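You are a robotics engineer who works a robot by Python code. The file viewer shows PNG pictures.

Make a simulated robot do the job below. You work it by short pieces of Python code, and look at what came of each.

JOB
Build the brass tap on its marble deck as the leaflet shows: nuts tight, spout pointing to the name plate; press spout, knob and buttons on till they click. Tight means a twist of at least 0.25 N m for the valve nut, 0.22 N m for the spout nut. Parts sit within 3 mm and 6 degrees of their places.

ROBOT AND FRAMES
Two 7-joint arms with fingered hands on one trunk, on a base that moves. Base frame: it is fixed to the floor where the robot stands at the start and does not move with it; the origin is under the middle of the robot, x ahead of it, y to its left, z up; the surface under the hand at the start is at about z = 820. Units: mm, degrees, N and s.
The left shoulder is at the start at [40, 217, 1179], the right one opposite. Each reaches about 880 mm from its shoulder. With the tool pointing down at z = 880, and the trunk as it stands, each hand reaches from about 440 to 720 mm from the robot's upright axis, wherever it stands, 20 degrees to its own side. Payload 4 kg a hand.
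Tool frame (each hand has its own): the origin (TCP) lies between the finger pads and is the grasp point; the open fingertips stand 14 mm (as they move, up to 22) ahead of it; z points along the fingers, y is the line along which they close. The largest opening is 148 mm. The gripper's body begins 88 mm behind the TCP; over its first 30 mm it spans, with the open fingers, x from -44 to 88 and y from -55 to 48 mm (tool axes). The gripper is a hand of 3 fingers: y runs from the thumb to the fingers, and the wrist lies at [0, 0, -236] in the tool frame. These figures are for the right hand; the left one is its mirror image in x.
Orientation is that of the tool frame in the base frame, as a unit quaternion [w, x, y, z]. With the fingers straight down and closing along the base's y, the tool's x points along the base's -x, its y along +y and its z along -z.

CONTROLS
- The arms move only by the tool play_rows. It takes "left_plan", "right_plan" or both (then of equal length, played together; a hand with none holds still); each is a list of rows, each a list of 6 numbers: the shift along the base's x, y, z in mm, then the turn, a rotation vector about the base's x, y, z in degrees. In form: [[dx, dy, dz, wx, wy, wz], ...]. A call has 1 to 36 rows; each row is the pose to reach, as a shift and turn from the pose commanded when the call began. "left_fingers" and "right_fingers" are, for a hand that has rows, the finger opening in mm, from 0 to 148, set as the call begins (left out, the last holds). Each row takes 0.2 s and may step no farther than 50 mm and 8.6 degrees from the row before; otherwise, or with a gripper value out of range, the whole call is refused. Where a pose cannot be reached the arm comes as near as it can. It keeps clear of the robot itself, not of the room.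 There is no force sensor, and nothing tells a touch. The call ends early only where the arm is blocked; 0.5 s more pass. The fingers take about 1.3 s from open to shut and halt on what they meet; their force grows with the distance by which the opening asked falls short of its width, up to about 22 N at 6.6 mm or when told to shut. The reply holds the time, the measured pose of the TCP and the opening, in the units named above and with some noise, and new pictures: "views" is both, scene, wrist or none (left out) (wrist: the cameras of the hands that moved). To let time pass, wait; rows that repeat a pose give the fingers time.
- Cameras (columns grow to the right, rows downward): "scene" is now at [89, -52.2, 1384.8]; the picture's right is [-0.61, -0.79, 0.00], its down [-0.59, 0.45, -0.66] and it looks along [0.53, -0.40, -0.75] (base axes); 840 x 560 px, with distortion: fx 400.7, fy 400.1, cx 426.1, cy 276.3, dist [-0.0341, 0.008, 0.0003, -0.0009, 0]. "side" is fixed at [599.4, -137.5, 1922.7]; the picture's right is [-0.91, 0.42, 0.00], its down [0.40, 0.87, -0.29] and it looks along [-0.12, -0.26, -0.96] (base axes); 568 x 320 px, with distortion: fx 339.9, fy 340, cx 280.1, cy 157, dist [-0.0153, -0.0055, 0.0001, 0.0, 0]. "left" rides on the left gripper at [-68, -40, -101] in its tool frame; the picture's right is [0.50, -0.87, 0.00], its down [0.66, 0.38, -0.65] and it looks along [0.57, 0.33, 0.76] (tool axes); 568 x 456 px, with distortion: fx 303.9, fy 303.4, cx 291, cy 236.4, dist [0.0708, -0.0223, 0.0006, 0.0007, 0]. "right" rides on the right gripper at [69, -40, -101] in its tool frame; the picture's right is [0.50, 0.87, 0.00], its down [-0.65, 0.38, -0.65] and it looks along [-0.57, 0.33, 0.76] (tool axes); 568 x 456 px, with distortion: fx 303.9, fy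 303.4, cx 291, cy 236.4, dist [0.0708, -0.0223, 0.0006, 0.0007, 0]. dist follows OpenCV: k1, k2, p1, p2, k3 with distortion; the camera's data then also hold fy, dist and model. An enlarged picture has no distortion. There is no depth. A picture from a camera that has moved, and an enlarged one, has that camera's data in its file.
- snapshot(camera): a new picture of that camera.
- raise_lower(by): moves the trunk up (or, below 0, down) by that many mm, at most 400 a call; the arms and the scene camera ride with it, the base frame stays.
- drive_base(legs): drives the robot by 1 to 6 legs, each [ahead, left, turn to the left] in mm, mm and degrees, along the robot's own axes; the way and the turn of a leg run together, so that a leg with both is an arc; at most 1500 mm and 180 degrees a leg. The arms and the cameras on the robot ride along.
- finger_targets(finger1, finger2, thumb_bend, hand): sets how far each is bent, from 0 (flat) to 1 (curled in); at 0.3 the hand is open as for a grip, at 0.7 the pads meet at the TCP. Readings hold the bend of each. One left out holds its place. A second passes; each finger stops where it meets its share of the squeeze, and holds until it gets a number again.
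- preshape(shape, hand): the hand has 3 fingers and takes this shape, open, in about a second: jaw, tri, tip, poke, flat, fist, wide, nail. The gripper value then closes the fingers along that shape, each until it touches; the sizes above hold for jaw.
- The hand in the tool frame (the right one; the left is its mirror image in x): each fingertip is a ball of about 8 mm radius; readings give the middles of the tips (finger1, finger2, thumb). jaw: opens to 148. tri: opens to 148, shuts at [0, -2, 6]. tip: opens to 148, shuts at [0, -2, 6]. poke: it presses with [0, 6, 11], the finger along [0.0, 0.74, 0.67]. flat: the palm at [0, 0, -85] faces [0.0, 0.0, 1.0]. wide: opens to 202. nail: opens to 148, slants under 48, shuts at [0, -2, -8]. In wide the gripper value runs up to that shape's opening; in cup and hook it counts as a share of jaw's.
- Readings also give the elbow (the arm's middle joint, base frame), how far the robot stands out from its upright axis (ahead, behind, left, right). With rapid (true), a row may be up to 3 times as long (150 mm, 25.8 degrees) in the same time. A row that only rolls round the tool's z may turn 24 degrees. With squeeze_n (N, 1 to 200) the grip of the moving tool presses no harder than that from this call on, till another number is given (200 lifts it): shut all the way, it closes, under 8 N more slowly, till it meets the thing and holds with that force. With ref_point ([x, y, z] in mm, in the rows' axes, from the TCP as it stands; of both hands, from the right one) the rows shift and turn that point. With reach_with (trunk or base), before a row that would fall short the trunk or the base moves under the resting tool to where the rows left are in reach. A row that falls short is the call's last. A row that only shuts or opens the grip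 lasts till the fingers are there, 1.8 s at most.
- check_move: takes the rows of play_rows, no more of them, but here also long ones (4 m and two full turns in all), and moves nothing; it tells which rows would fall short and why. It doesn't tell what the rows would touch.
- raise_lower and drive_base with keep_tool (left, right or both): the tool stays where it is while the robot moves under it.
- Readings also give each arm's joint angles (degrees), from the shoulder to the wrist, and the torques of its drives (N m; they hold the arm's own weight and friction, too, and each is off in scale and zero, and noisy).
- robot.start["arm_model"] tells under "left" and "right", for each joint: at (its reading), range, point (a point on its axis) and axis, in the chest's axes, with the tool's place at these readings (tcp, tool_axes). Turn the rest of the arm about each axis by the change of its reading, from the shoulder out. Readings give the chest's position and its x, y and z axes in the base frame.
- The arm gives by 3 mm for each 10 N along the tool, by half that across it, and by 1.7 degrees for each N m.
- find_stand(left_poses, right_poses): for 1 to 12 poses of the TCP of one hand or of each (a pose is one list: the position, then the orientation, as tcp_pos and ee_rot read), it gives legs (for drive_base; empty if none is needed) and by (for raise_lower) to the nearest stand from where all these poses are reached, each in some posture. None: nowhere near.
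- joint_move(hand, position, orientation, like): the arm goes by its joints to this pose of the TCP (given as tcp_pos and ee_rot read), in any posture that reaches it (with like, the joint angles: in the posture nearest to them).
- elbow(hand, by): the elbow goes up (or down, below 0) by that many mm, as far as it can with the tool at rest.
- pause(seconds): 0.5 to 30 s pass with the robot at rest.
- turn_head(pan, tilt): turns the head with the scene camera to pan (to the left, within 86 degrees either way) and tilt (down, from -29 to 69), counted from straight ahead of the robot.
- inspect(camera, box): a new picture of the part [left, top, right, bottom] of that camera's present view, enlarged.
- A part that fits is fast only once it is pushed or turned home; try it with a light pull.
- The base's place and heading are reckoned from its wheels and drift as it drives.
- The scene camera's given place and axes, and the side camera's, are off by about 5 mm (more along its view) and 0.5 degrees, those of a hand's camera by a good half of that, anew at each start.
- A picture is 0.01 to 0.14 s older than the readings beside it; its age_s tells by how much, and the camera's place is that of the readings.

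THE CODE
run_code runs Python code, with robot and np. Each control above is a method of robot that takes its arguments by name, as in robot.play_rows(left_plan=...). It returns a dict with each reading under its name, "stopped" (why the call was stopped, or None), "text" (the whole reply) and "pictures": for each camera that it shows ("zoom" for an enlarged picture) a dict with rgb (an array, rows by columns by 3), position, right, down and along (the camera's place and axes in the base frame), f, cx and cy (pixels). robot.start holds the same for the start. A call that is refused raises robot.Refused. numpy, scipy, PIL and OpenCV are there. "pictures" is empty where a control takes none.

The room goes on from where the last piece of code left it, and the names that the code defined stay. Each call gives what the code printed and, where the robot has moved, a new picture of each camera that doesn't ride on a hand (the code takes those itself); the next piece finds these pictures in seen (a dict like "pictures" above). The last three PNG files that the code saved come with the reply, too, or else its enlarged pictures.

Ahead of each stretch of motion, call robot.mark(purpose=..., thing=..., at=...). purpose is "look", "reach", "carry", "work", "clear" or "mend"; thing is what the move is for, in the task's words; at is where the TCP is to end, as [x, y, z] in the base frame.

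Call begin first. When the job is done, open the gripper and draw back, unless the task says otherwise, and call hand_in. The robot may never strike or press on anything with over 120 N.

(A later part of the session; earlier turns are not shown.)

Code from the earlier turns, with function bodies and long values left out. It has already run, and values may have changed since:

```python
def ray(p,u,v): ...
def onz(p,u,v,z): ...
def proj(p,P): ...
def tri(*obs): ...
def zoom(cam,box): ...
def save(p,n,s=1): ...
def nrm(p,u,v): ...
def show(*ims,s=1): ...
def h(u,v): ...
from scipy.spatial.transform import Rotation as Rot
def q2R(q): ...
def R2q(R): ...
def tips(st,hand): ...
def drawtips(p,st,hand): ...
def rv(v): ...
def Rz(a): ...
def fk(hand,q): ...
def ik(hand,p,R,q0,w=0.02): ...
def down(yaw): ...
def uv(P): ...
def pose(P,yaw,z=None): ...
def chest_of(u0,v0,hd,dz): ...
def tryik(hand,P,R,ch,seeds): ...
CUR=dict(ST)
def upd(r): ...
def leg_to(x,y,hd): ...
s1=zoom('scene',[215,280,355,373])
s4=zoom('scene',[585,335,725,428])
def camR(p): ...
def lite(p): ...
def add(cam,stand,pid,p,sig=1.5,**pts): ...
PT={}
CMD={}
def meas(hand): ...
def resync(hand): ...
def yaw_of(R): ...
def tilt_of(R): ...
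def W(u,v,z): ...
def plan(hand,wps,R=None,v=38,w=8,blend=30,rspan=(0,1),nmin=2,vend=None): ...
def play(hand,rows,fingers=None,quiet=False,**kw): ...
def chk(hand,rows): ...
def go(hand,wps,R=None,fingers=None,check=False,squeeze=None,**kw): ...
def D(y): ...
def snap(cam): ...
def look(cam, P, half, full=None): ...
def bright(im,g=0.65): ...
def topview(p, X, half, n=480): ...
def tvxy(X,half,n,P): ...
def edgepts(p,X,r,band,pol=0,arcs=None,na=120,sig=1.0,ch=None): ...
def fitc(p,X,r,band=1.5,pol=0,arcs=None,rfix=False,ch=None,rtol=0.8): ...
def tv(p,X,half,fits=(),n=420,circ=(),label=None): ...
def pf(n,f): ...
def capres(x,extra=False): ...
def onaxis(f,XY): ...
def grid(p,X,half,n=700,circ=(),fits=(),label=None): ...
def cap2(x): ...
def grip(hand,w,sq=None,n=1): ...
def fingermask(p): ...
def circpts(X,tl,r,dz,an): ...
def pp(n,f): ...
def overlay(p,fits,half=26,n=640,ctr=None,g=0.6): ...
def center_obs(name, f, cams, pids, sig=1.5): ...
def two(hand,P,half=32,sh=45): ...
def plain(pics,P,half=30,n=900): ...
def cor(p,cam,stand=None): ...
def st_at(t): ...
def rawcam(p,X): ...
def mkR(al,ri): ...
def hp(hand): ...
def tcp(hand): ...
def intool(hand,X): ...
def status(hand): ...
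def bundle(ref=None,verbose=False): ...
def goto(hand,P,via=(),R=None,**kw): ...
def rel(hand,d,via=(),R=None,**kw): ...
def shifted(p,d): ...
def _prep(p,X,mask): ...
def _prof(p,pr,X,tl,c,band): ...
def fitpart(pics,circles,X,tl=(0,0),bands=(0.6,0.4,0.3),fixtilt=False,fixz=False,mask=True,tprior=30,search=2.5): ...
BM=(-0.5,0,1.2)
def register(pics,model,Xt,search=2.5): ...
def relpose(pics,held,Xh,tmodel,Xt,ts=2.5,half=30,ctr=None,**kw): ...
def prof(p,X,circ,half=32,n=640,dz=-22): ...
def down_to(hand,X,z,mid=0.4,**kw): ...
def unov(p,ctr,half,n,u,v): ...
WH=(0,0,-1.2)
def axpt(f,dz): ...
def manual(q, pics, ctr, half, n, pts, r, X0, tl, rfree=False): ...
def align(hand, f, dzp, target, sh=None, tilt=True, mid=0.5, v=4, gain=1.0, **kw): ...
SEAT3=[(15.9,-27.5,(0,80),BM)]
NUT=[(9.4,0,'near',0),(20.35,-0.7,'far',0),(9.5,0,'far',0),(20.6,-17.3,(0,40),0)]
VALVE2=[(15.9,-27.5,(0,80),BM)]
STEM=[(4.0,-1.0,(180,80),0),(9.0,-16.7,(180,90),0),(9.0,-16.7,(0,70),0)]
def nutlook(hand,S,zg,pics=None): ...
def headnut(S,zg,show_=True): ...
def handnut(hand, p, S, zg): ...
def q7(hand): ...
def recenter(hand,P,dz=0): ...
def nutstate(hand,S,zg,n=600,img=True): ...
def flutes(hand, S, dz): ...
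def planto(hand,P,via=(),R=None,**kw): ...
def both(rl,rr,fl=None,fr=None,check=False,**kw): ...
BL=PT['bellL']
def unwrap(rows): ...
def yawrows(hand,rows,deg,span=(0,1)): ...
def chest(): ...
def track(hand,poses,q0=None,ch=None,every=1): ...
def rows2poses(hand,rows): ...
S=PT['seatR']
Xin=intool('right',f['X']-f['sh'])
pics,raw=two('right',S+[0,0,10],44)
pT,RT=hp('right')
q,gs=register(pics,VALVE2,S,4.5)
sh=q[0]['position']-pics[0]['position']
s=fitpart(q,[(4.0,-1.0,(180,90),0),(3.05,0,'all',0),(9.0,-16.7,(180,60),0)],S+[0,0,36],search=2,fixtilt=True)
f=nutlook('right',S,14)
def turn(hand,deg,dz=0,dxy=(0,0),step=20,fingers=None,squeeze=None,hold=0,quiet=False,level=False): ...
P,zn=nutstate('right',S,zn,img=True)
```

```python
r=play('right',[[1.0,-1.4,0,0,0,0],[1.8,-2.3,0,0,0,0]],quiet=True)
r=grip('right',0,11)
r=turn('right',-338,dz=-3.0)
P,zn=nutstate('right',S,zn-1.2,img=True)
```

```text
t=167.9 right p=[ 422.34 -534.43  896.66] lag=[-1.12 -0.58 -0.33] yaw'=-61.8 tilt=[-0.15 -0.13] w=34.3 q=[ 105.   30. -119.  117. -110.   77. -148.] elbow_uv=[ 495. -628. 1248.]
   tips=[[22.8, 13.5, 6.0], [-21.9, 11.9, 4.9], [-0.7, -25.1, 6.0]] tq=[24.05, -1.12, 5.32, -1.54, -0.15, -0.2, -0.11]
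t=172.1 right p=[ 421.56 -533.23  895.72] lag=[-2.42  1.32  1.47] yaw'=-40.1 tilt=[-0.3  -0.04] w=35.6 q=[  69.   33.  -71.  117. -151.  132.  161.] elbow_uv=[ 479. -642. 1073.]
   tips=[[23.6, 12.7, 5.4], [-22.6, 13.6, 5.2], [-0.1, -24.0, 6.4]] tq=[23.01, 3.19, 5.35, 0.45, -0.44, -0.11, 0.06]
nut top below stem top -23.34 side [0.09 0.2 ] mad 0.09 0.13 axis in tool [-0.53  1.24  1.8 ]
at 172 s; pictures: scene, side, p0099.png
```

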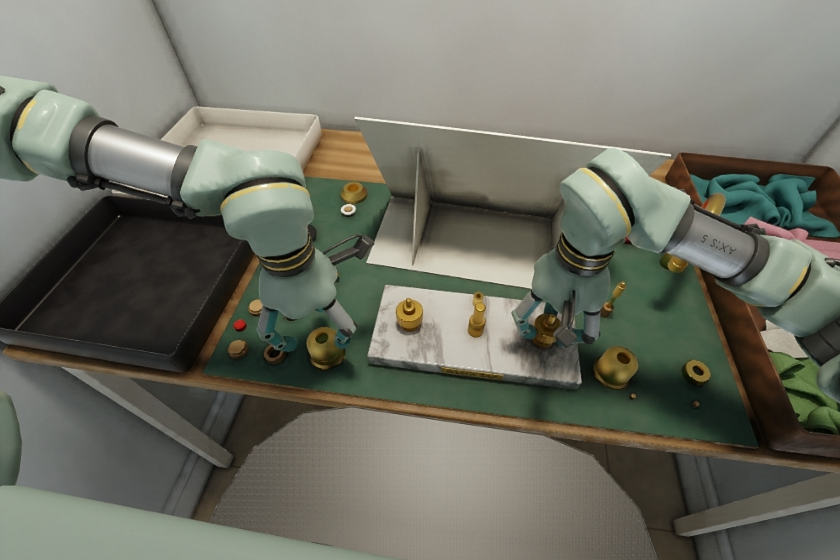

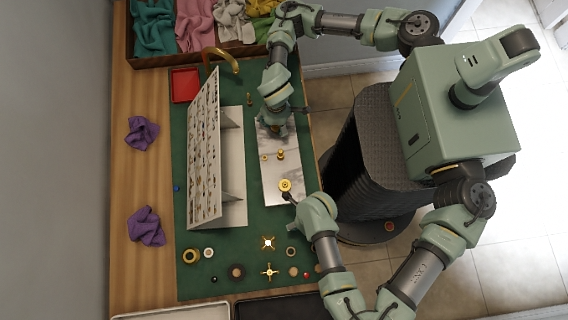

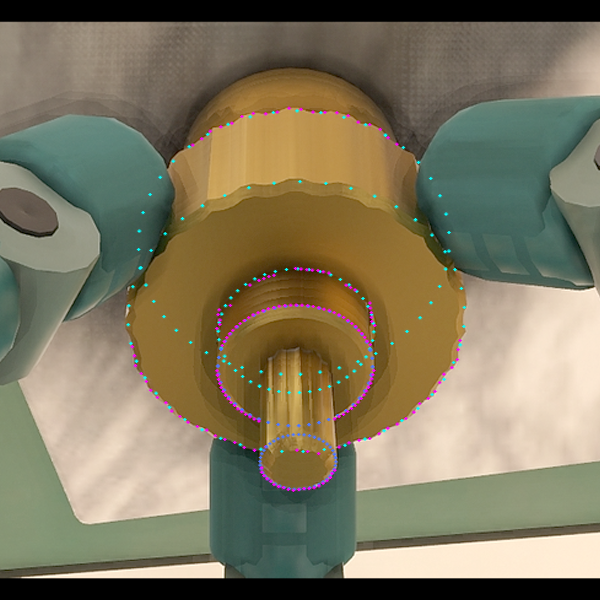

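```python
for k in range(2):
    r=play('right',[[-0.5*(k==0),0.2*(k==0),0,0,0,0],[-1.0*(k==0),0.3*(k==0),0,0,0,0]],fingers=50,quiet=True)
    r=turn('right',348,step=23.5,quiet=True)
    r=grip('right',0,10)
    r=turn('right',-348,dz=-1.45)
    P,zn=nutstate('right',S,zn-1.4,img=(k==1))
    if r['stopped'] or CUR['right_joint torques'][6]>0.2: break
```

```text
t=178.3 right p=[ 422.32 -533.6   894.2 ] lag=[0.48 0.32 0.17] yaw'=-51.9 tilt=[-0.14 -0.1 ] w=35.1 q=[ 106.   30. -121.  117. -109.   75. -156.] elbow_uv=[ 496. -621. 1254.]
   tips=[[21.7, 12.7, 6.0], [-22.2, 12.1, 6.4], [-0.5, -24.6, 6.0]] tq=[24.48, -0.64, 5.11, -0.71, -0.06, 0.06, 0.01]
t=182.7 right p=[ 422.02 -533.86  893.53] lag=[-0.72  1.22  1.72] yaw'=-40.0 tilt=[ 0.1  -0.06] w=35.2 q=[  68.   33.  -71.  118. -151.  131.  161.] elbow_uv=[ 477. -640. 1071.]
   tips=[[22.5, 12.5, 5.7], [-22.4, 13.0, 6.1], [0.5, -25.3, 4.8]] tq=[23.64, 2.09, 5.12, 1.66, 0.3, 0.44, -0.06]
nut top below stem top -24.97 side [0.01 0.03] mad 0.12 0.12 axis in tool [-0.64  0.97  1.25]
t=189.4 right p=[ 420.78 -534.04  892.56] lag=[-1.02  0.42  1.72] yaw'=-52.2 tilt=[ 0.   -0.21] w=37.3 q=[ 106.   30. -121.  117. -109.   75. -156.] elbow_uv=[ 498. -623. 1256.]
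   tips=[[24.0, 12.7, 6.0], [-22.5, 11.3, 5.1], [0.4, -24.4, 6.8]] tq=[24.85, -1.22, 5.37, -1.0, 0.1, 0.14, -0.11]
t=193.7 right p=[ 421.32 -534.17  891.16] lag=[0.08 1.02 2.27] yaw'=-40.2 tilt=[-0.06  0.05] w=36.9 q=[  69.   34.  -72.  117. -150.  130.  162.] elbow_uv=[ 480. -641. 1071.]
   tips=[[23.0, 13.4, 5.6], [-22.1, 12.8, 5.6], [0.4, -25.5, 5.7]] tq=[22.41, 2.55, 5.33, 0.43, -0.17, 0.31, 0.03]
nut top below stem top -26.16 side [0.03 0.06] mad 0.06 0.14 axis in tool [-0.06  0.65  0.06]
at 194 s; pictures: scene, side, p0100.png
```

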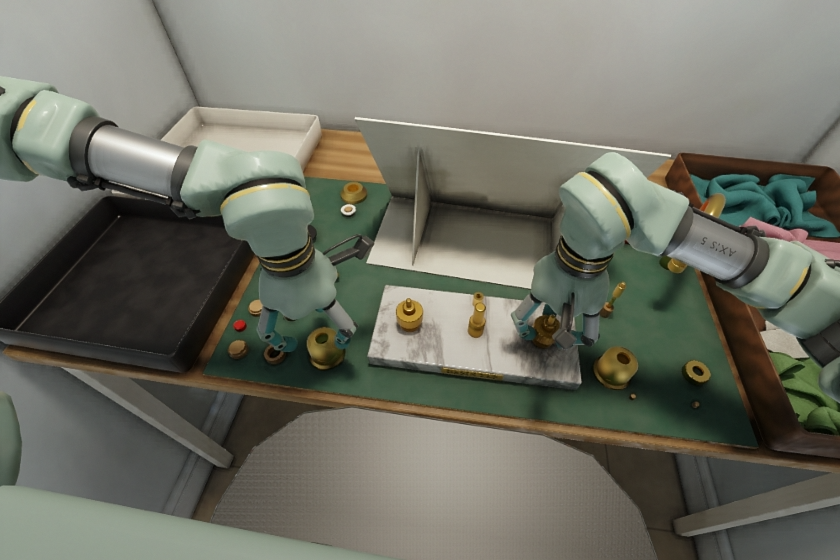

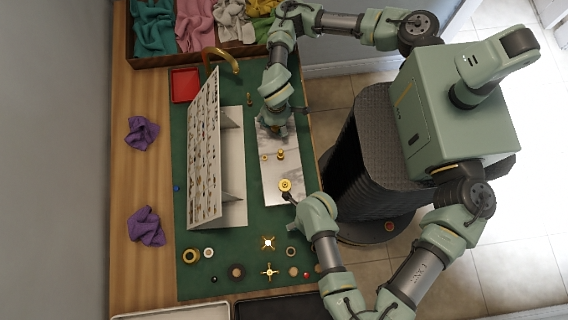

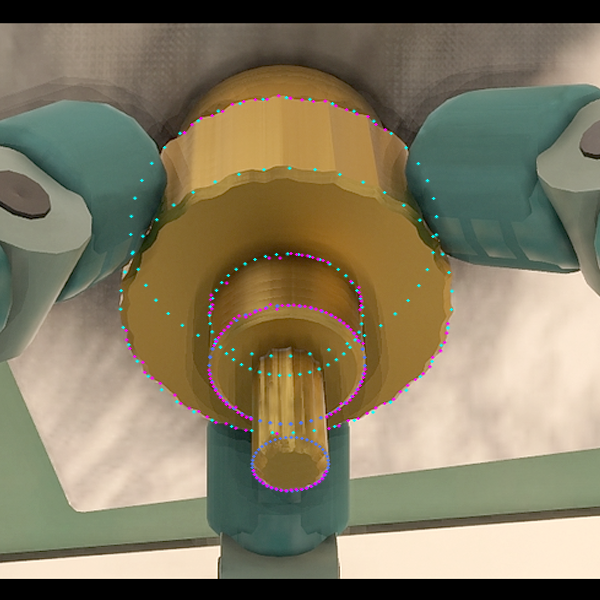

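```python
r=play('right',[[0,0,0,0,0,0],[0,0,0,0,0,0]],fingers=50,quiet=True)
r=turn('right',348,step=23.5,quiet=True)
r=grip('right',0,12)
tot=0
for dg in (185,40,40,40,40):
    r=turn('right',-dg,dz=-dg/240);tot+=dg
    if r['stopped'] or CUR['right_joint torques'][6]>0.13: break
print(tot)
P,zn=nutstate('right',S,zn-1.0)
```

```text
t=200.1 right p=[ 421.91 -534.7   892.06] lag=[-0.82  0.62  1.77] yaw'=-52.0 tilt=[-0.05 -0.05] w=35.9 q=[ 106.   30. -122.  117. -108.   74. -156.] elbow_uv=[ 498. -623. 1254.]
   tips=[[23.5, 13.3, 6.1], [-22.4, 13.3, 6.0], [0.3, -25.8, 6.2]] tq=[23.62, -1.1, 4.91, -1.07, -0.05, 0.04, -0.01]
t=202.8 right p=[ 420.63 -532.98  890.62] lag=[-0.52  2.82  2.44] yaw'=123.0 tilt=[0.31 0.37] w=34.9 q=[  89.   35.  -99.  117. -125.   98.   19.] elbow_uv=[ 488. -651. 1171.]
   tips=[[22.3, 11.9, 6.1], [-22.0, 10.7, 4.9], [0.3, -25.8, 6.2]] tq=[22.88, 2.74, 4.82, -0.21, -0.07, 0.86, 0.08]
t=203.7 right p=[ 422.37 -532.26  892.04] lag=[0.88 0.52 2.71] yaw'=83.3 tilt=[0.24 0.07] w=34.9 q=[  85.   35.  -93.  117. -130.  104.   56.] elbow_uv=[ 490. -651. 1148.]
   tips=[[24.2, 10.1, 6.4], [-21.2, 14.2, 5.2], [0.3, -25.8, 6.2]] tq=[22.7, 2.81, 4.76, -0.14, 0.12, 1.09, 0.34]
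225
nut top below stem top -27.85 side [0.22 0.03] mad 0.12 0.09 axis in tool [-1.01  1.12  2.62]
at 204 s; pictures: scene, side, p0101.png
```

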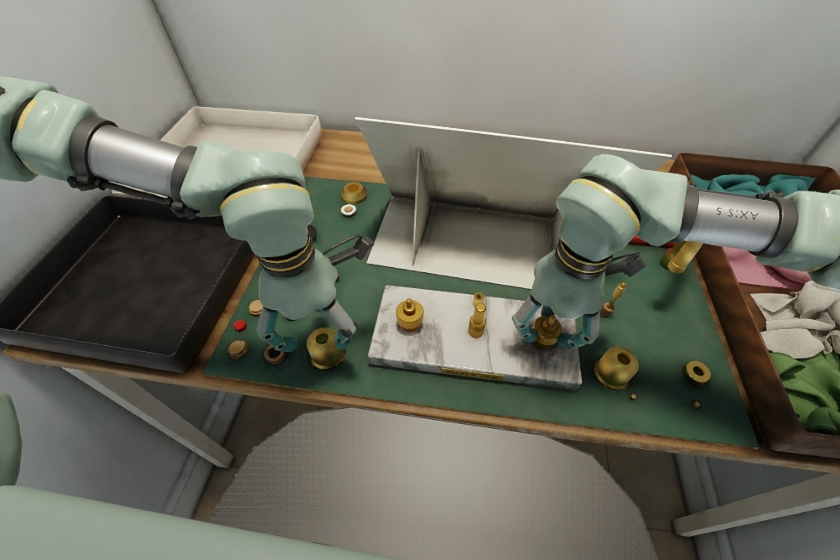

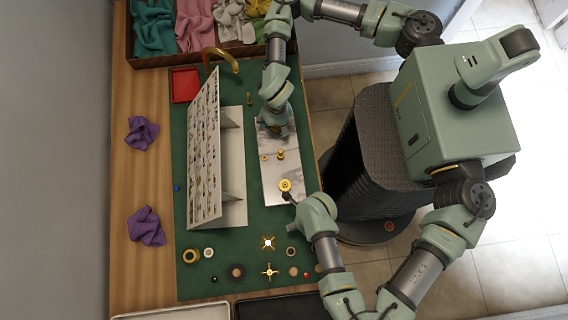

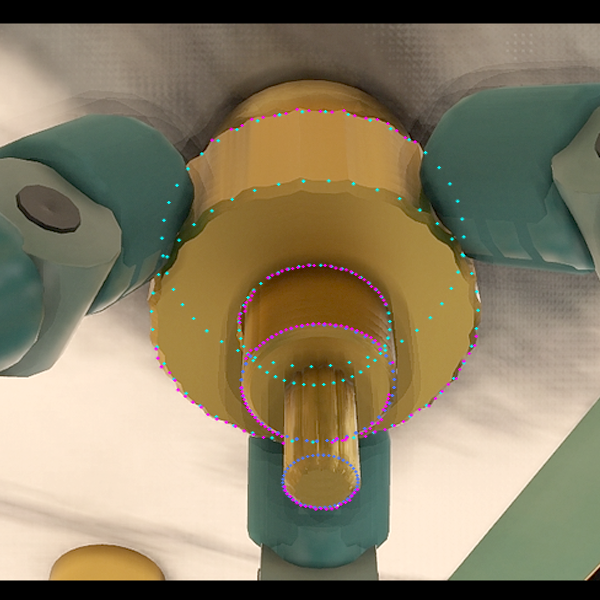

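```python
r=turn('right',-8,step=4,fingers=0,squeeze=20,hold=1)
if CUR['right_joint torques'][6]<0.5: r=turn('right',-8,step=4)
P,zn=nutstate('right',S,zn,img=False)
BR=PT['bellR']
BELL=[(9.75,0,'all',0),(24,-12,(180,80),0),(27.5,-45,(0,90),0),(24,-44,(0,80),0)]
show(np.hstack([prof(cor(s1,'scene'),PT['bellL'],BELL,half=42,n=800,dz=-22),prof(cor(s4,'scene'),PT['bellR'],BELL,half=48,n=800,dz=-22)]))
a=look('left',PT['bellL']+[0,0,-20],45);ca=cor(a,'left');show(prof(ca,PT['bellL'],BELL,half=42,n=800,dz=-20));print(PT['bellL'],PT['bellR'])
```

```text
t=204.9 right p=[ 421.67 -533.04  890.45] lag=[0.88 0.12 2.51] yaw'=75.6 tilt=[0.34 0.19] w=35.3 q=[  84.   36.  -91.  117. -131.  106.   62.] elbow_uv=[ 489. -651. 1142.]
   tips=[[23.8, 10.5, 5.9], [-21.2, 14.2, 5.2], [0.0, -24.2, 5.0]] tq=[23.74, 3.78, 5.07, -0.1, 0.07, 0.97, 0.46]
t=205.8 right p=[ 422.19 -532.22  891.4 ] lag=[0.98 0.12 2.51] yaw'=67.7 tilt=[0.18 0.07] w=35.3 q=[  83.   35.  -90.  117. -132.  107.   70.] elbow_uv=[ 491. -651. 1140.]
   tips=[[23.8, 10.5, 5.9], [-21.2, 14.2, 5.2], [-0.2, -25.5, 5.8]] tq=[23.67, 2.82, 5.75, 0.35, 0.11, 0.69, 0.68]
nut top below stem top -27.71 side [ 0.48 -0.06] mad 0.09 0.11 axis in tool [-0.72  0.99  1.85]
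[ 469.91 -207.11  872.6 ] [ 364.6  -629.52  872.62]
at 206 s; pictures: scene, side, p0102.png, p0103.png
```

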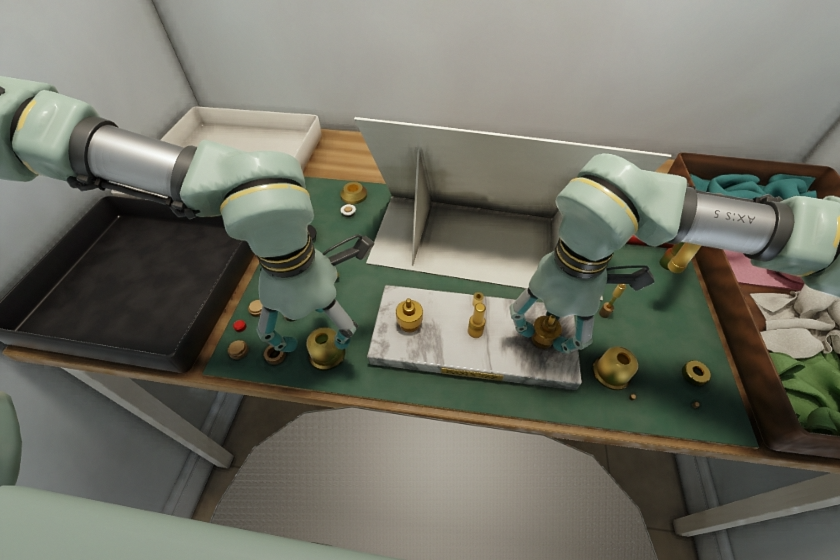

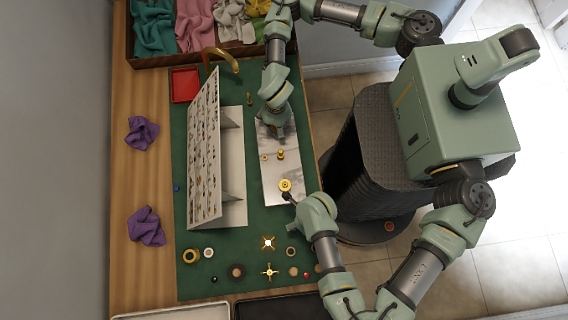

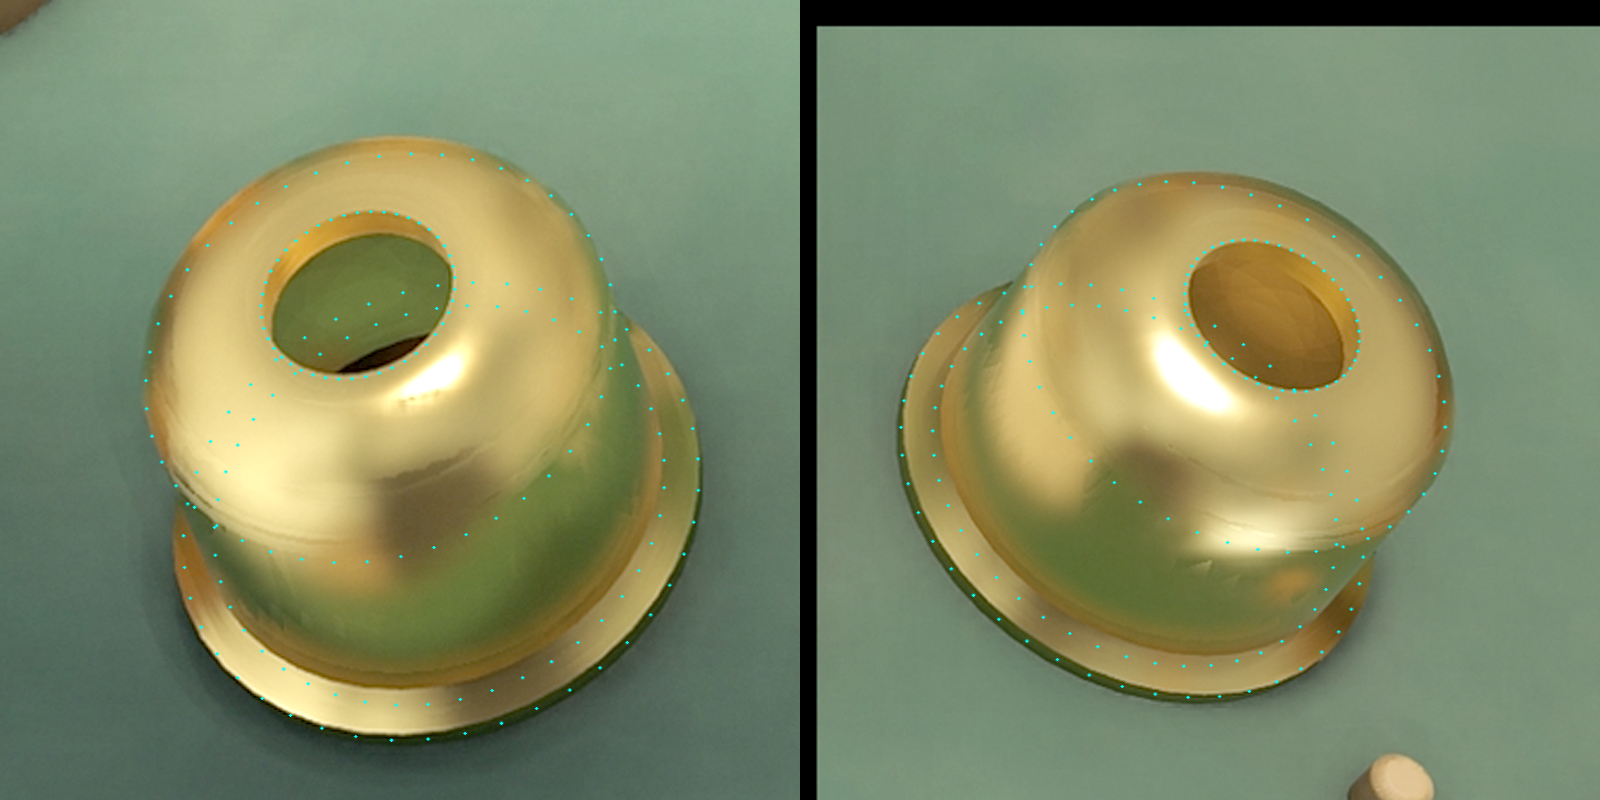

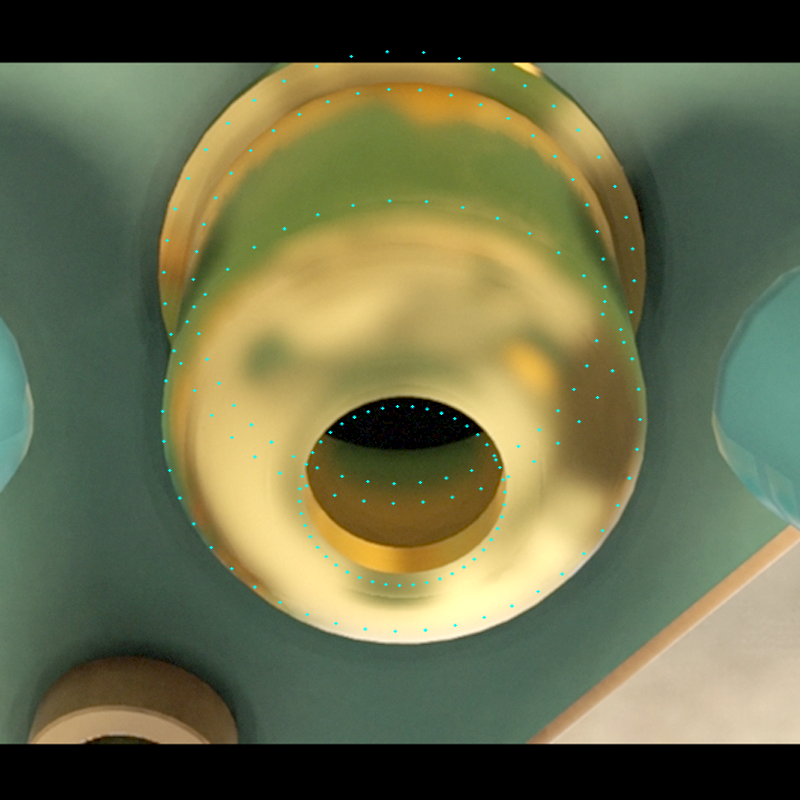

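```python
robot.mark(purpose='clear',thing='right valve nut',at=[424,-533,950])
r=play('right',[[0,0,0,0,0,1.5],[0,0,0,0,0,3]],fingers=59,quiet=True)
BELL=[(9.55,0,'all',0),(27.7,-45,(0,100),0),(9.55,-3,(180,70),0)]
pics,raw=two('left',BL+[0,0,-18],48)
g=fitpart(pics[:1],BELL,BL,fixz=True,fixtilt=True,search=3);pp('bell',g);print(intool('left',g['X']))
g2=fitpart(pics,BELL,g['X'],fixtilt=True,search=1.5);pp('both',g2)
assert g['mad']<0.2
p=tcp('left');d=np.array([g['X'][0]-p[0],g['X'][1]-p[1],862-p[2]]);p0=CMD['left'][0]
rl=plan('left',[p0+[d[0],d[1],d[2]*0.3],p0+d],v=7,blend=8)
p=tcp('right')
rr=planto('right',[BR[0],BR[1],903],via=[[p[0],p[1],952],[BR[0],BR[1],945]],R=D(66),blend=30,v=25)
robot.mark(purpose='reach',thing='the two bell covers',at=[float(BL[0]),float(BL[1]),862])
r=both(rl,rr)
pics,raw=two('left',BL+[0,0,-18],48)
g=fitpart(pics[:1],BELL,BL,fixz=True,fixtilt=True,search=3);pp('bell',g);print(intool('left',g['X']))
show(np.hstack([overlay(p,[g],ctr=BL+[0,0,-18],half=48,n=700) for p in pics]))
```

```text
bell X [ 470.32 -208.33  872.6 ] uv [511.49 -54.58] tilt [0. 0.] mad 0.031 [(0, 0, 80, -0.03), (0, 1, 28, 0.14), (0, 2, 1, -0.38)]
[-0.96 -3.27 29.2 ]
both X [ 470.34 -208.34  872.65] uv [511.51 -54.59] tilt [0. 0.] mad 0.067 [(0, 0, 80, -0.03), (0, 1, 28, 0.13), (0, 2, 1, -0.39), (1, 0, 32, -0.05), (1, 1, 17, -0.11), (1, 2, 13, 0.01)]
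t=209.4 left p=[ 469.13 -208.27  863.54] lag=[0.23 1.51 1.77] yaw'=-19.1 tilt=[ 0.23 -0.26] w=61.2 q=[  98.   43. -118.  130. -124.   81.  -44.] elbow_uv=[ 468.  200. 1207.]
   tips=[[-33.7, 19.5, 6.3], [34.0, 18.5, 5.3], [0.1, -39.0, 5.7]] tq=[14.41, -1.44, 5.48, 0.97, -0.03, -0.27, 0.04]
t=209.4 right p=[ 365.35 -629.12  903.43] lag=[-1.29 -0.88  0.92] yaw'=66.2 tilt=[ 0.17 -0.06] w=58.7 q=[  84.   54.  -90.  124. -130.  106.   61.] elbow_uv=[ 416. -738. 1155.]
   tips=[[30.8, 17.9, 5.9], [-32.3, 19.1, 6.4], [0.4, -36.7, 5.5]] tq=[19.63, 0.5, 5.33, 0.06, -0.01, -0.02, -0.03]
bell X [ 469.7  -206.88  872.6 ] uv [510.45 -53.39] tilt [0. 0.] mad 0.079 [(0, 0, 89, 0.04), (0, 1, 24, 0.19)]
[ 0.33  1.44 -9.06]
at 209 s; pictures: scene, side, p0104.png
```

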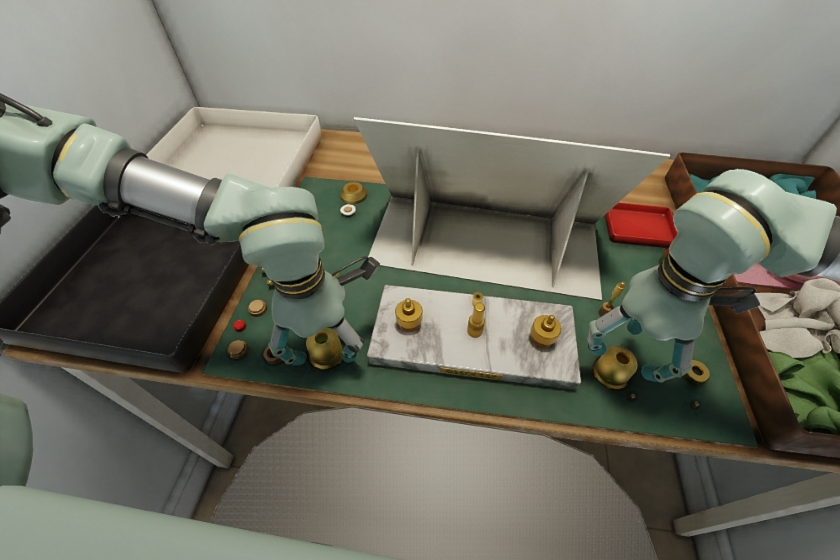

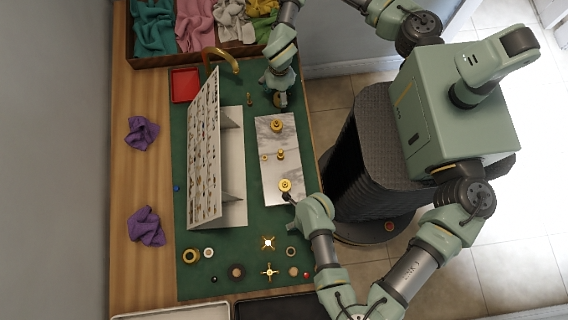

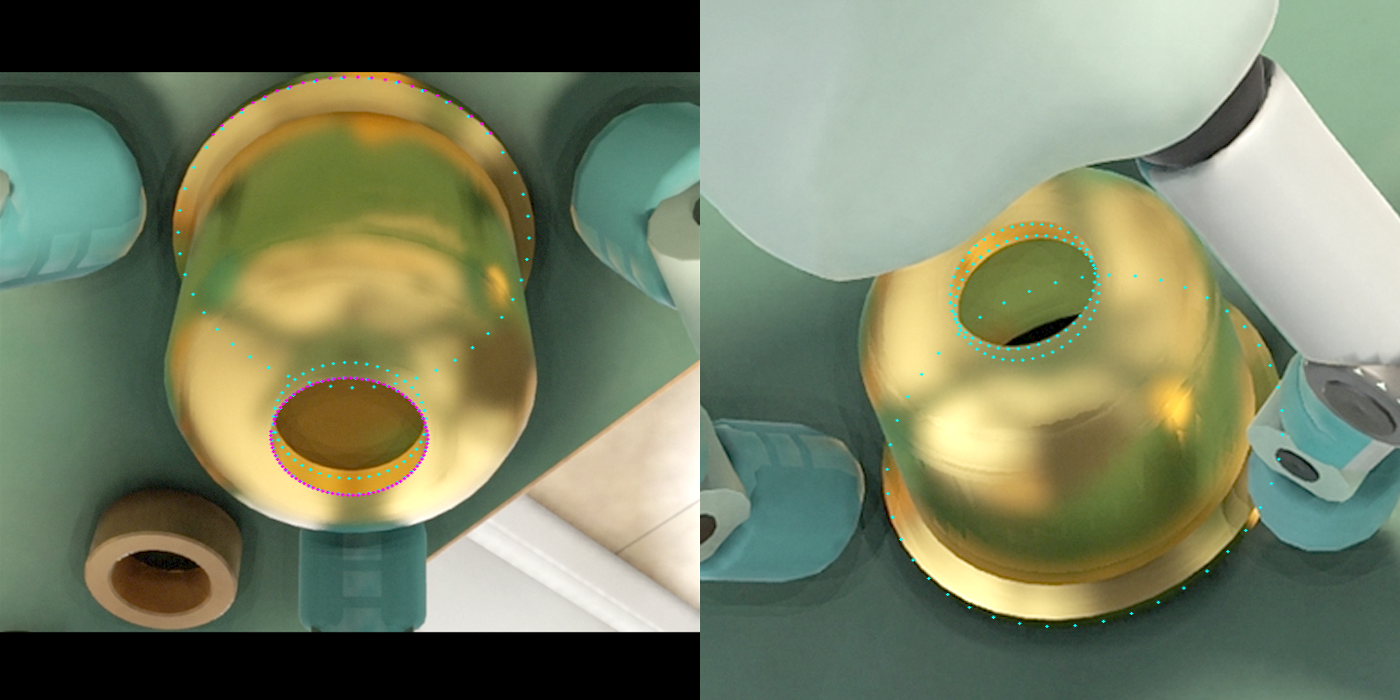

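```python
import inspect as _insp
names=['upd','resync','leg_to','meas','hp','tcp','intool','status','yaw_of','D','W','uv','rv','Rz','plan','planto','play','go','goto','rel','down_to','grip','turn','yawrows','both','recenter','chk','fk','ik','track','rows2poses','chest','chest_of','snap','zoom','look','two','cor','proj','onz','tri','show','plain','overlay','prof','tv','topview','unov','fitc','pf','fitpart','pp','register','relpose','axpt','align','add','bundle']
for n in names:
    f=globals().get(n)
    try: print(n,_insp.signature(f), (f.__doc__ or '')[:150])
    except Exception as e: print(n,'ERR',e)
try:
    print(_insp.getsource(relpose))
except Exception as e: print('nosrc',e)
print(status())
```

```text
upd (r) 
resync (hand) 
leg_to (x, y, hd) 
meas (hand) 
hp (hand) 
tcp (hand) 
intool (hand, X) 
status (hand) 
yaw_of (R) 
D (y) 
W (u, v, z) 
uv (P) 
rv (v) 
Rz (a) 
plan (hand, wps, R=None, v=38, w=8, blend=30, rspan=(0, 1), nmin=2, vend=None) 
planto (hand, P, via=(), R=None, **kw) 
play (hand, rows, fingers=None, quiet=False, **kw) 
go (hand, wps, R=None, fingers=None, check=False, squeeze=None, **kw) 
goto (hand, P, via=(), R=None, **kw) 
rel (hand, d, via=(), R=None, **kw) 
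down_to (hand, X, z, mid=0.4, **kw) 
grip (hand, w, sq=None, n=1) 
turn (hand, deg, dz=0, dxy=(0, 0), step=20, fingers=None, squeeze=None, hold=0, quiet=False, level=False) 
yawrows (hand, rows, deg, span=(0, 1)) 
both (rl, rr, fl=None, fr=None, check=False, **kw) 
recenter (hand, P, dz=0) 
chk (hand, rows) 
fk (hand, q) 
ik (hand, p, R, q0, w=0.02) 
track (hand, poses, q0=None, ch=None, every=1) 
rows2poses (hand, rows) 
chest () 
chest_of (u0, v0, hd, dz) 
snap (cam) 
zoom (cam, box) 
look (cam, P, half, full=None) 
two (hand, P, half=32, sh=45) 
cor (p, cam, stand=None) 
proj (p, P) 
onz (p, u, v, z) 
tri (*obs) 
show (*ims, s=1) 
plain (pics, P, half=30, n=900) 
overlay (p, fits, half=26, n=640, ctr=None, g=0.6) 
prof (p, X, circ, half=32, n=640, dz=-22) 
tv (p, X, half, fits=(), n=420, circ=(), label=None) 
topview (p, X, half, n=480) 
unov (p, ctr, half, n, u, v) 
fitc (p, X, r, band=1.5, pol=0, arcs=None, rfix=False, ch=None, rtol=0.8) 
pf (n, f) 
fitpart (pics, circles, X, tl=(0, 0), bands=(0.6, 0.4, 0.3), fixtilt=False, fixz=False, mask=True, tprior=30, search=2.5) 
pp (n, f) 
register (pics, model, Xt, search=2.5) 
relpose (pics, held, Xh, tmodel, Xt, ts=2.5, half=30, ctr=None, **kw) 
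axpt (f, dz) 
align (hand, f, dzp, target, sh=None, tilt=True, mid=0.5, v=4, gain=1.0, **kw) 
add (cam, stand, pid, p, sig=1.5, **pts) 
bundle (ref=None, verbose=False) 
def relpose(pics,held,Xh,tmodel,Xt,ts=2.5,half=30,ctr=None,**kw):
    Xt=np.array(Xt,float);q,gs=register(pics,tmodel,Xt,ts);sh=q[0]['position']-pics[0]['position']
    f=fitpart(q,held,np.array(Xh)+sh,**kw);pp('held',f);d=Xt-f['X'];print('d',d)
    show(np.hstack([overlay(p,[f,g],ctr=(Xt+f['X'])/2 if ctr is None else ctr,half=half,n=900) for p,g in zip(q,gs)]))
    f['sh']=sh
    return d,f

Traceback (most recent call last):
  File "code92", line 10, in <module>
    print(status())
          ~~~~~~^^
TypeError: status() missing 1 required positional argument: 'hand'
at 209 s; pictures: none, as the robot has not moved
```

```python
print(BELL,STEM,SEAT3,NUT,BM,WH)
for k in PT: print(k,PT[k].round(1),uv(PT[k])[:2].round(1))
s=snap('scene');sd=snap('side');l=snap('left');r_=snap('right')
show(s['rgb'],s=2);show(np.hstack([l['rgb'],r_['rgb']]),s=1.5)
```

```text
[(9.55, 0, 'all', 0), (27.7, -45, (0, 100), 0), (9.55, -3, (180, 70), 0)] [(4.0, -1.0, (180, 80), 0), (9.0, -16.7, (180, 90), 0), (9.0, -16.7, (0, 70), 0)] [(15.9, -27.5, (0, 80), (-0.5, 0, 1.2))] [(9.4, 0, 'near', 0), (20.35, -0.7, 'far', 0), (9.5, 0, 'far', 0), (20.6, -17.3, (0, 40), 0)] (-0.5, 0, 1.2) (0, 0, -1.2)
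bellL [ 469.9 -207.1  872.6] [510.7 -53.5]
bellR [ 364.6 -629.5  872.6] [ 539.6 -487.9]
cartA [ 552.9 -152.   881. ] [572.9  24.3]
cartB [ 478.1 -128.8  881. ] [494.6  23.5]
deckBL [ 567.1 -309.3  853.1] [ 634.5 -121.1]
deckBR [ 474.3 -604.   853.1] [ 636.3 -430.1]
deckFL [ 439.3 -269.3  853.1] [ 500.6 -122.1]
deckFR [ 346.4 -563.6  853.1] [ 502.1 -430.8]
flange [ 837.7 -270.3  847. ] [880.2  -1.2]
gasket [ 728.1 -165.7  839.6] [743.9  64.8]
guide [ 504.1 -451.4  874.6] [ 618.  -275.7]
handA [ 637.  -124.1  853.1] [644.5  76.6]
handB [ 605.1 -204.5  853.1] [638.6  -9.7]
knob [ 797.  -176.5  842.5] [812.8  75.6]
nutL [ 714.9 -235.4  844.2] [752.7  -5.6]
nutR [ 296.9 -688.6  844.2] [ 493.2 -564.9]
peg1 [ 321.9 -640.3  833.1] [ 502.3 -511.2]
peg2 [ 294.8 -726.1  833. ] [ 502.7 -601.2]
post [ 454.2 -435.6  920. ] [ 565.6 -275.9]
red [540.2 -69.  834.4] [535.5  99.4]
ringA [570.6 -94.6 838.4] [572.2  84.3]
ringB [496.5 -71.1 838.4] [494.5  84.1]
rod [ 465.9 -664.8  911.2] [ 646.8 -490.6]
seatL [ 485.2 -339.1  881.2] [ 565.7 -174.5]
seatR [ 423.7 -532.6  881.3] [ 566.3 -377.6]
snut [ 339.1 -753.6  838.8] [ 553.2 -613.8]
standL [ 641.6 -281.2  829.5] [696.8 -71.6]
standR [ 491.8 -673.2  829.5] [ 674.1 -490.7]
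white [ 783.2 -256.4  839. ] [824.   -4.7]
at 209 s; pictures: p0105.png, p0106.png
```

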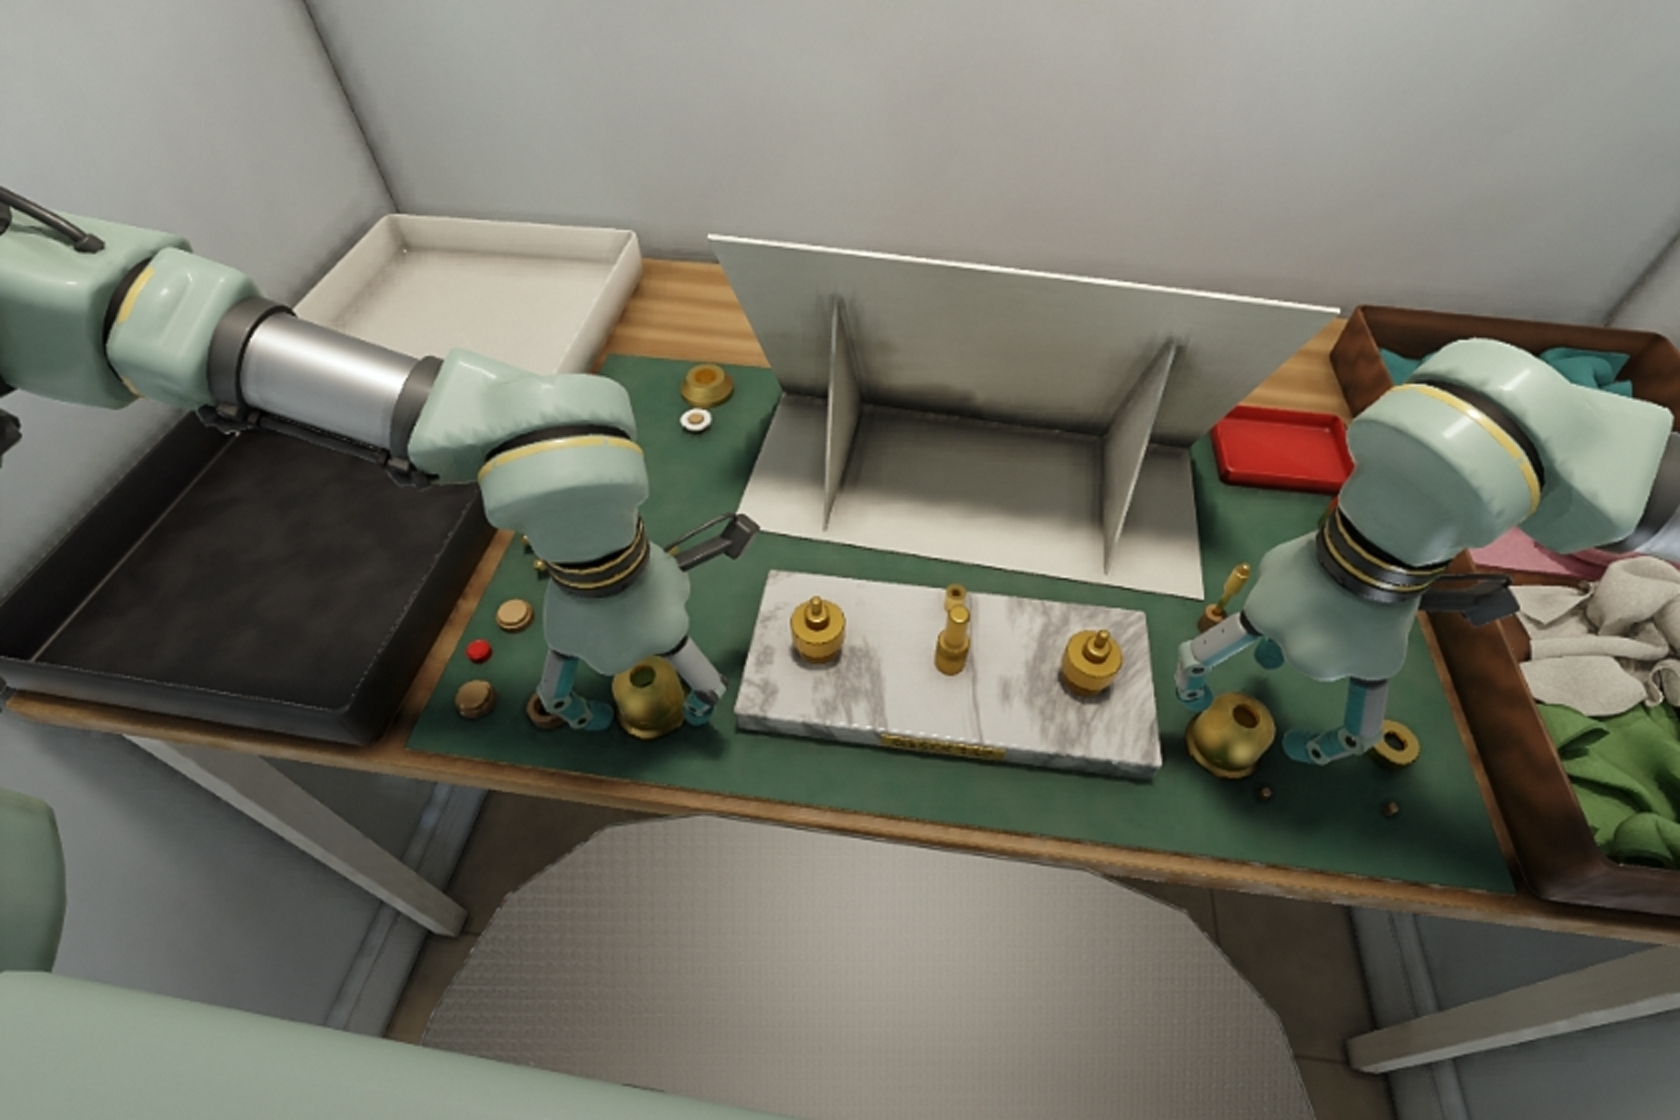

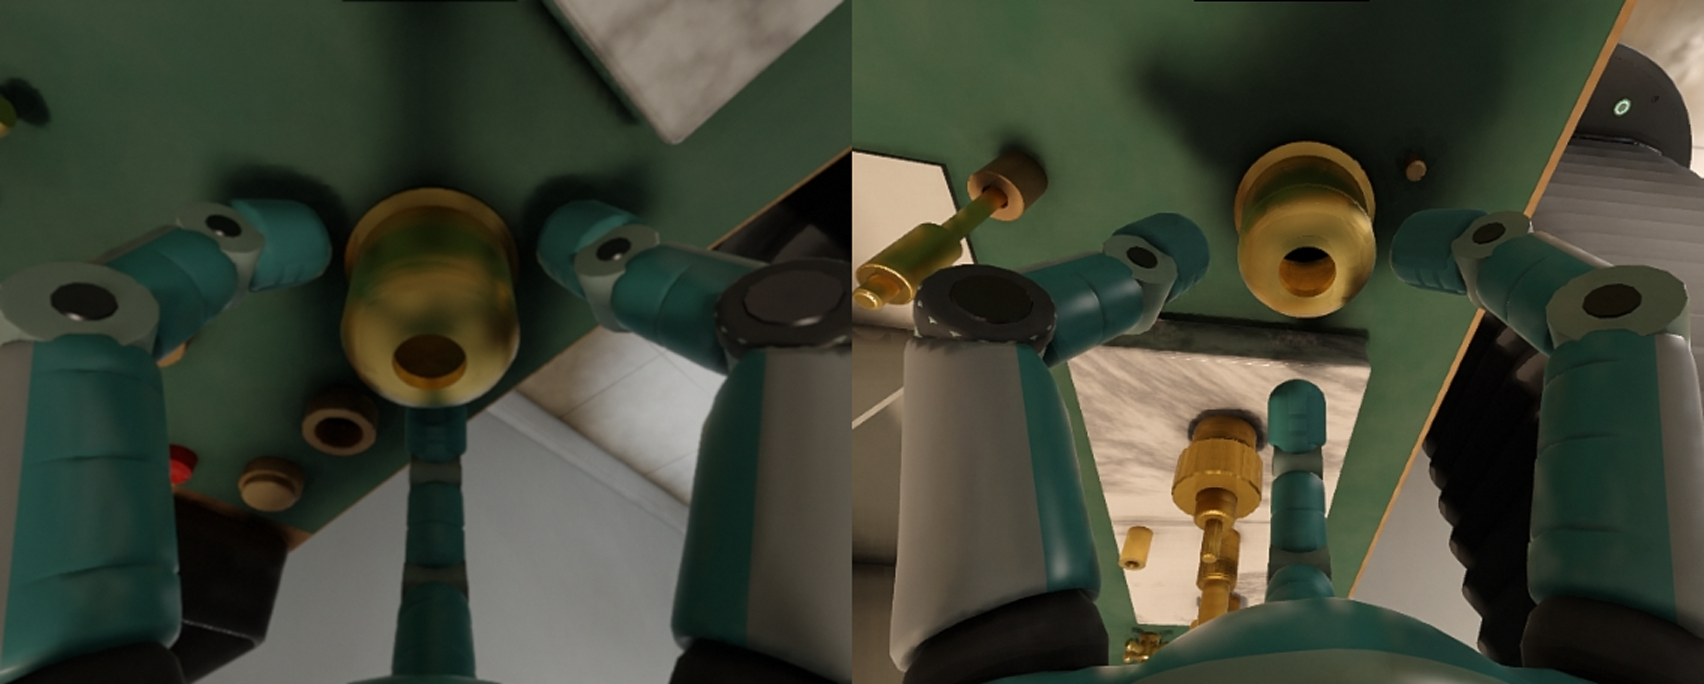

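```python
pics,raw=two('right',BR+[0,0,-20],half=45,sh=50)
B2=BELL[:2]
f=fitpart(pics[:1],B2,BR,fixtilt=True,fixz=True);pp('R hand',f)
g=fitpart(pics[1:],B2,BR,fixtilt=True,fixz=True);pp('R scene',g)
show(np.hstack([overlay(pics[0],[f],ctr=BR+[0,0,-20],half=45,n=800),overlay(pics[1],[g],ctr=BR+[0,0,-20],half=45,n=800)]))
print(tcp('right'),tcp('left'));BRf=f['X']
```

```text
R hand X [ 362.67 -628.56  872.62] uv [ 537.45 -487.6 ] tilt [0. 0.] mad 0.091 [(0, 0, 76, 0.06), (0, 1, 21, 0.23)]
R scene X [ 364.51 -629.7   872.62] uv [ 539.55 -488.13] tilt [0. 0.] mad 0.005 [(0, 0, 85, 0.0), (0, 1, 20, -0.09)]
[ 365.35 -629.12  903.43] [ 469.13 -208.27  863.54]
at 209 s; pictures: p0107.png
```

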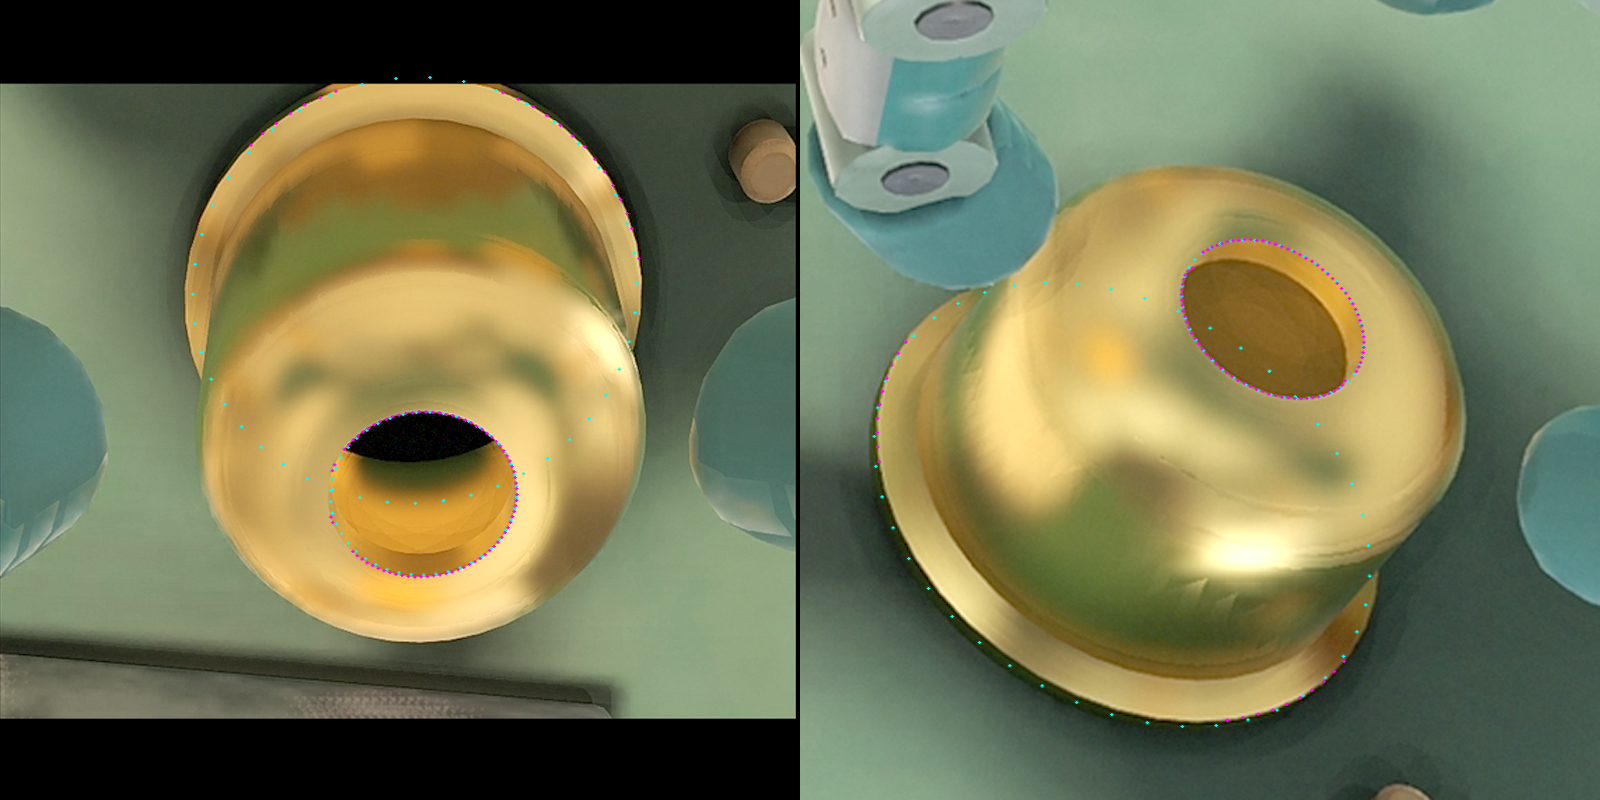

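```python
p=tcp('right');d=np.array([BRf[0]+0.5-p[0],BRf[1]-p[1],862.5-p[2]]);print(d)
rr=plan('right',[CMD['right'][0]+[d[0],d[1],d[2]*0.3],CMD['right'][0]+d],v=14,blend=8)
robot.mark(purpose='reach',thing='bell covers',at=[float(BRf[0]),float(BRf[1]),862.5])
dl=np.array([0.5,0.6,0])
rl=np.r_[[np.r_[dl,0,0,0]]*len(rr)]
both(rl,rr,fl=0,squeeze_n=9)
pics,raw=two('right',BR+[0,0,-20],half=50,sh=50)
f=fitpart(pics[:1],B2,BR,fixtilt=True,fixz=True);pp('R hand',f);BRf=f['X'];print('off',BRf-tcp('right'))
picsl,raw=two('left',BL+[0,0,-20],half=50,sh=50)
g=fitpart(picsl,B2,BL);pp('L',g);print('intool',intool('left',g['X']))
show(np.hstack([overlay(pics[0],[f],ctr=BR+[0,0,-20],half=50,n=640),overlay(picsl[0],[g],ctr=BL+[0,0,-20],half=50,n=640),overlay(picsl[1],[g],ctr=BL+[0,0,-20],half=50,n=640)]))
```

```text
[ -2.18   0.57 -40.93]
t=210.9 left p=[ 468.9  -207.92  863.44] lag=[0.83 1.71 0.67] yaw'=-18.9 tilt=[ 0.03 -0.19] w=42.4 q=[  98.   43. -118.  130. -124.   81.  -44.] elbow_uv=[ 467.  202. 1207.]
   tips=[[-24.8, 14.0, 5.6], [26.6, 16.0, 6.0], [0.3, -27.3, 5.9]] tq=[14.74, -1.49, 5.55, 0.72, -0.06, -0.25, 0.02]
t=210.9 right p=[ 361.82 -628.33  862.47] lag=[-1.01 -0.55  1.75] yaw'=66.2 tilt=[ 0.01 -0.07] w=58.7 q=[  79.   53.  -92.  124. -134.  102.   62.] elbow_uv=[ 412. -738. 1133.]
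   tips=[[30.8, 17.9, 5.9], [-32.3, 19.1, 6.4], [0.4, -36.7, 5.5]] tq=[19.49, 2.41, 5.22, 0.86, -0.04, -0.02, -0.01]
R hand X [ 361.99 -628.89  872.62] uv [ 536.91 -488.13] tilt [0. 0.] mad 0.099 [(0, 0, 90, 0.1), (0, 1, 31, 0.06)]
off [ 0.17 -0.56 10.14]
L X [ 469.13 -207.84  874.26] uv [510.21 -54.48] tilt [ 0.16 -0.32] mad 0.113 [(0, 0, 89, -0.07), (0, 1, 29, -0.03), (1, 0, 63, 0.03), (1, 1, 9, -0.13)]
intool [ -0.16   0.18 -10.83]
at 211 s; pictures: scene, side, p0108.png
```

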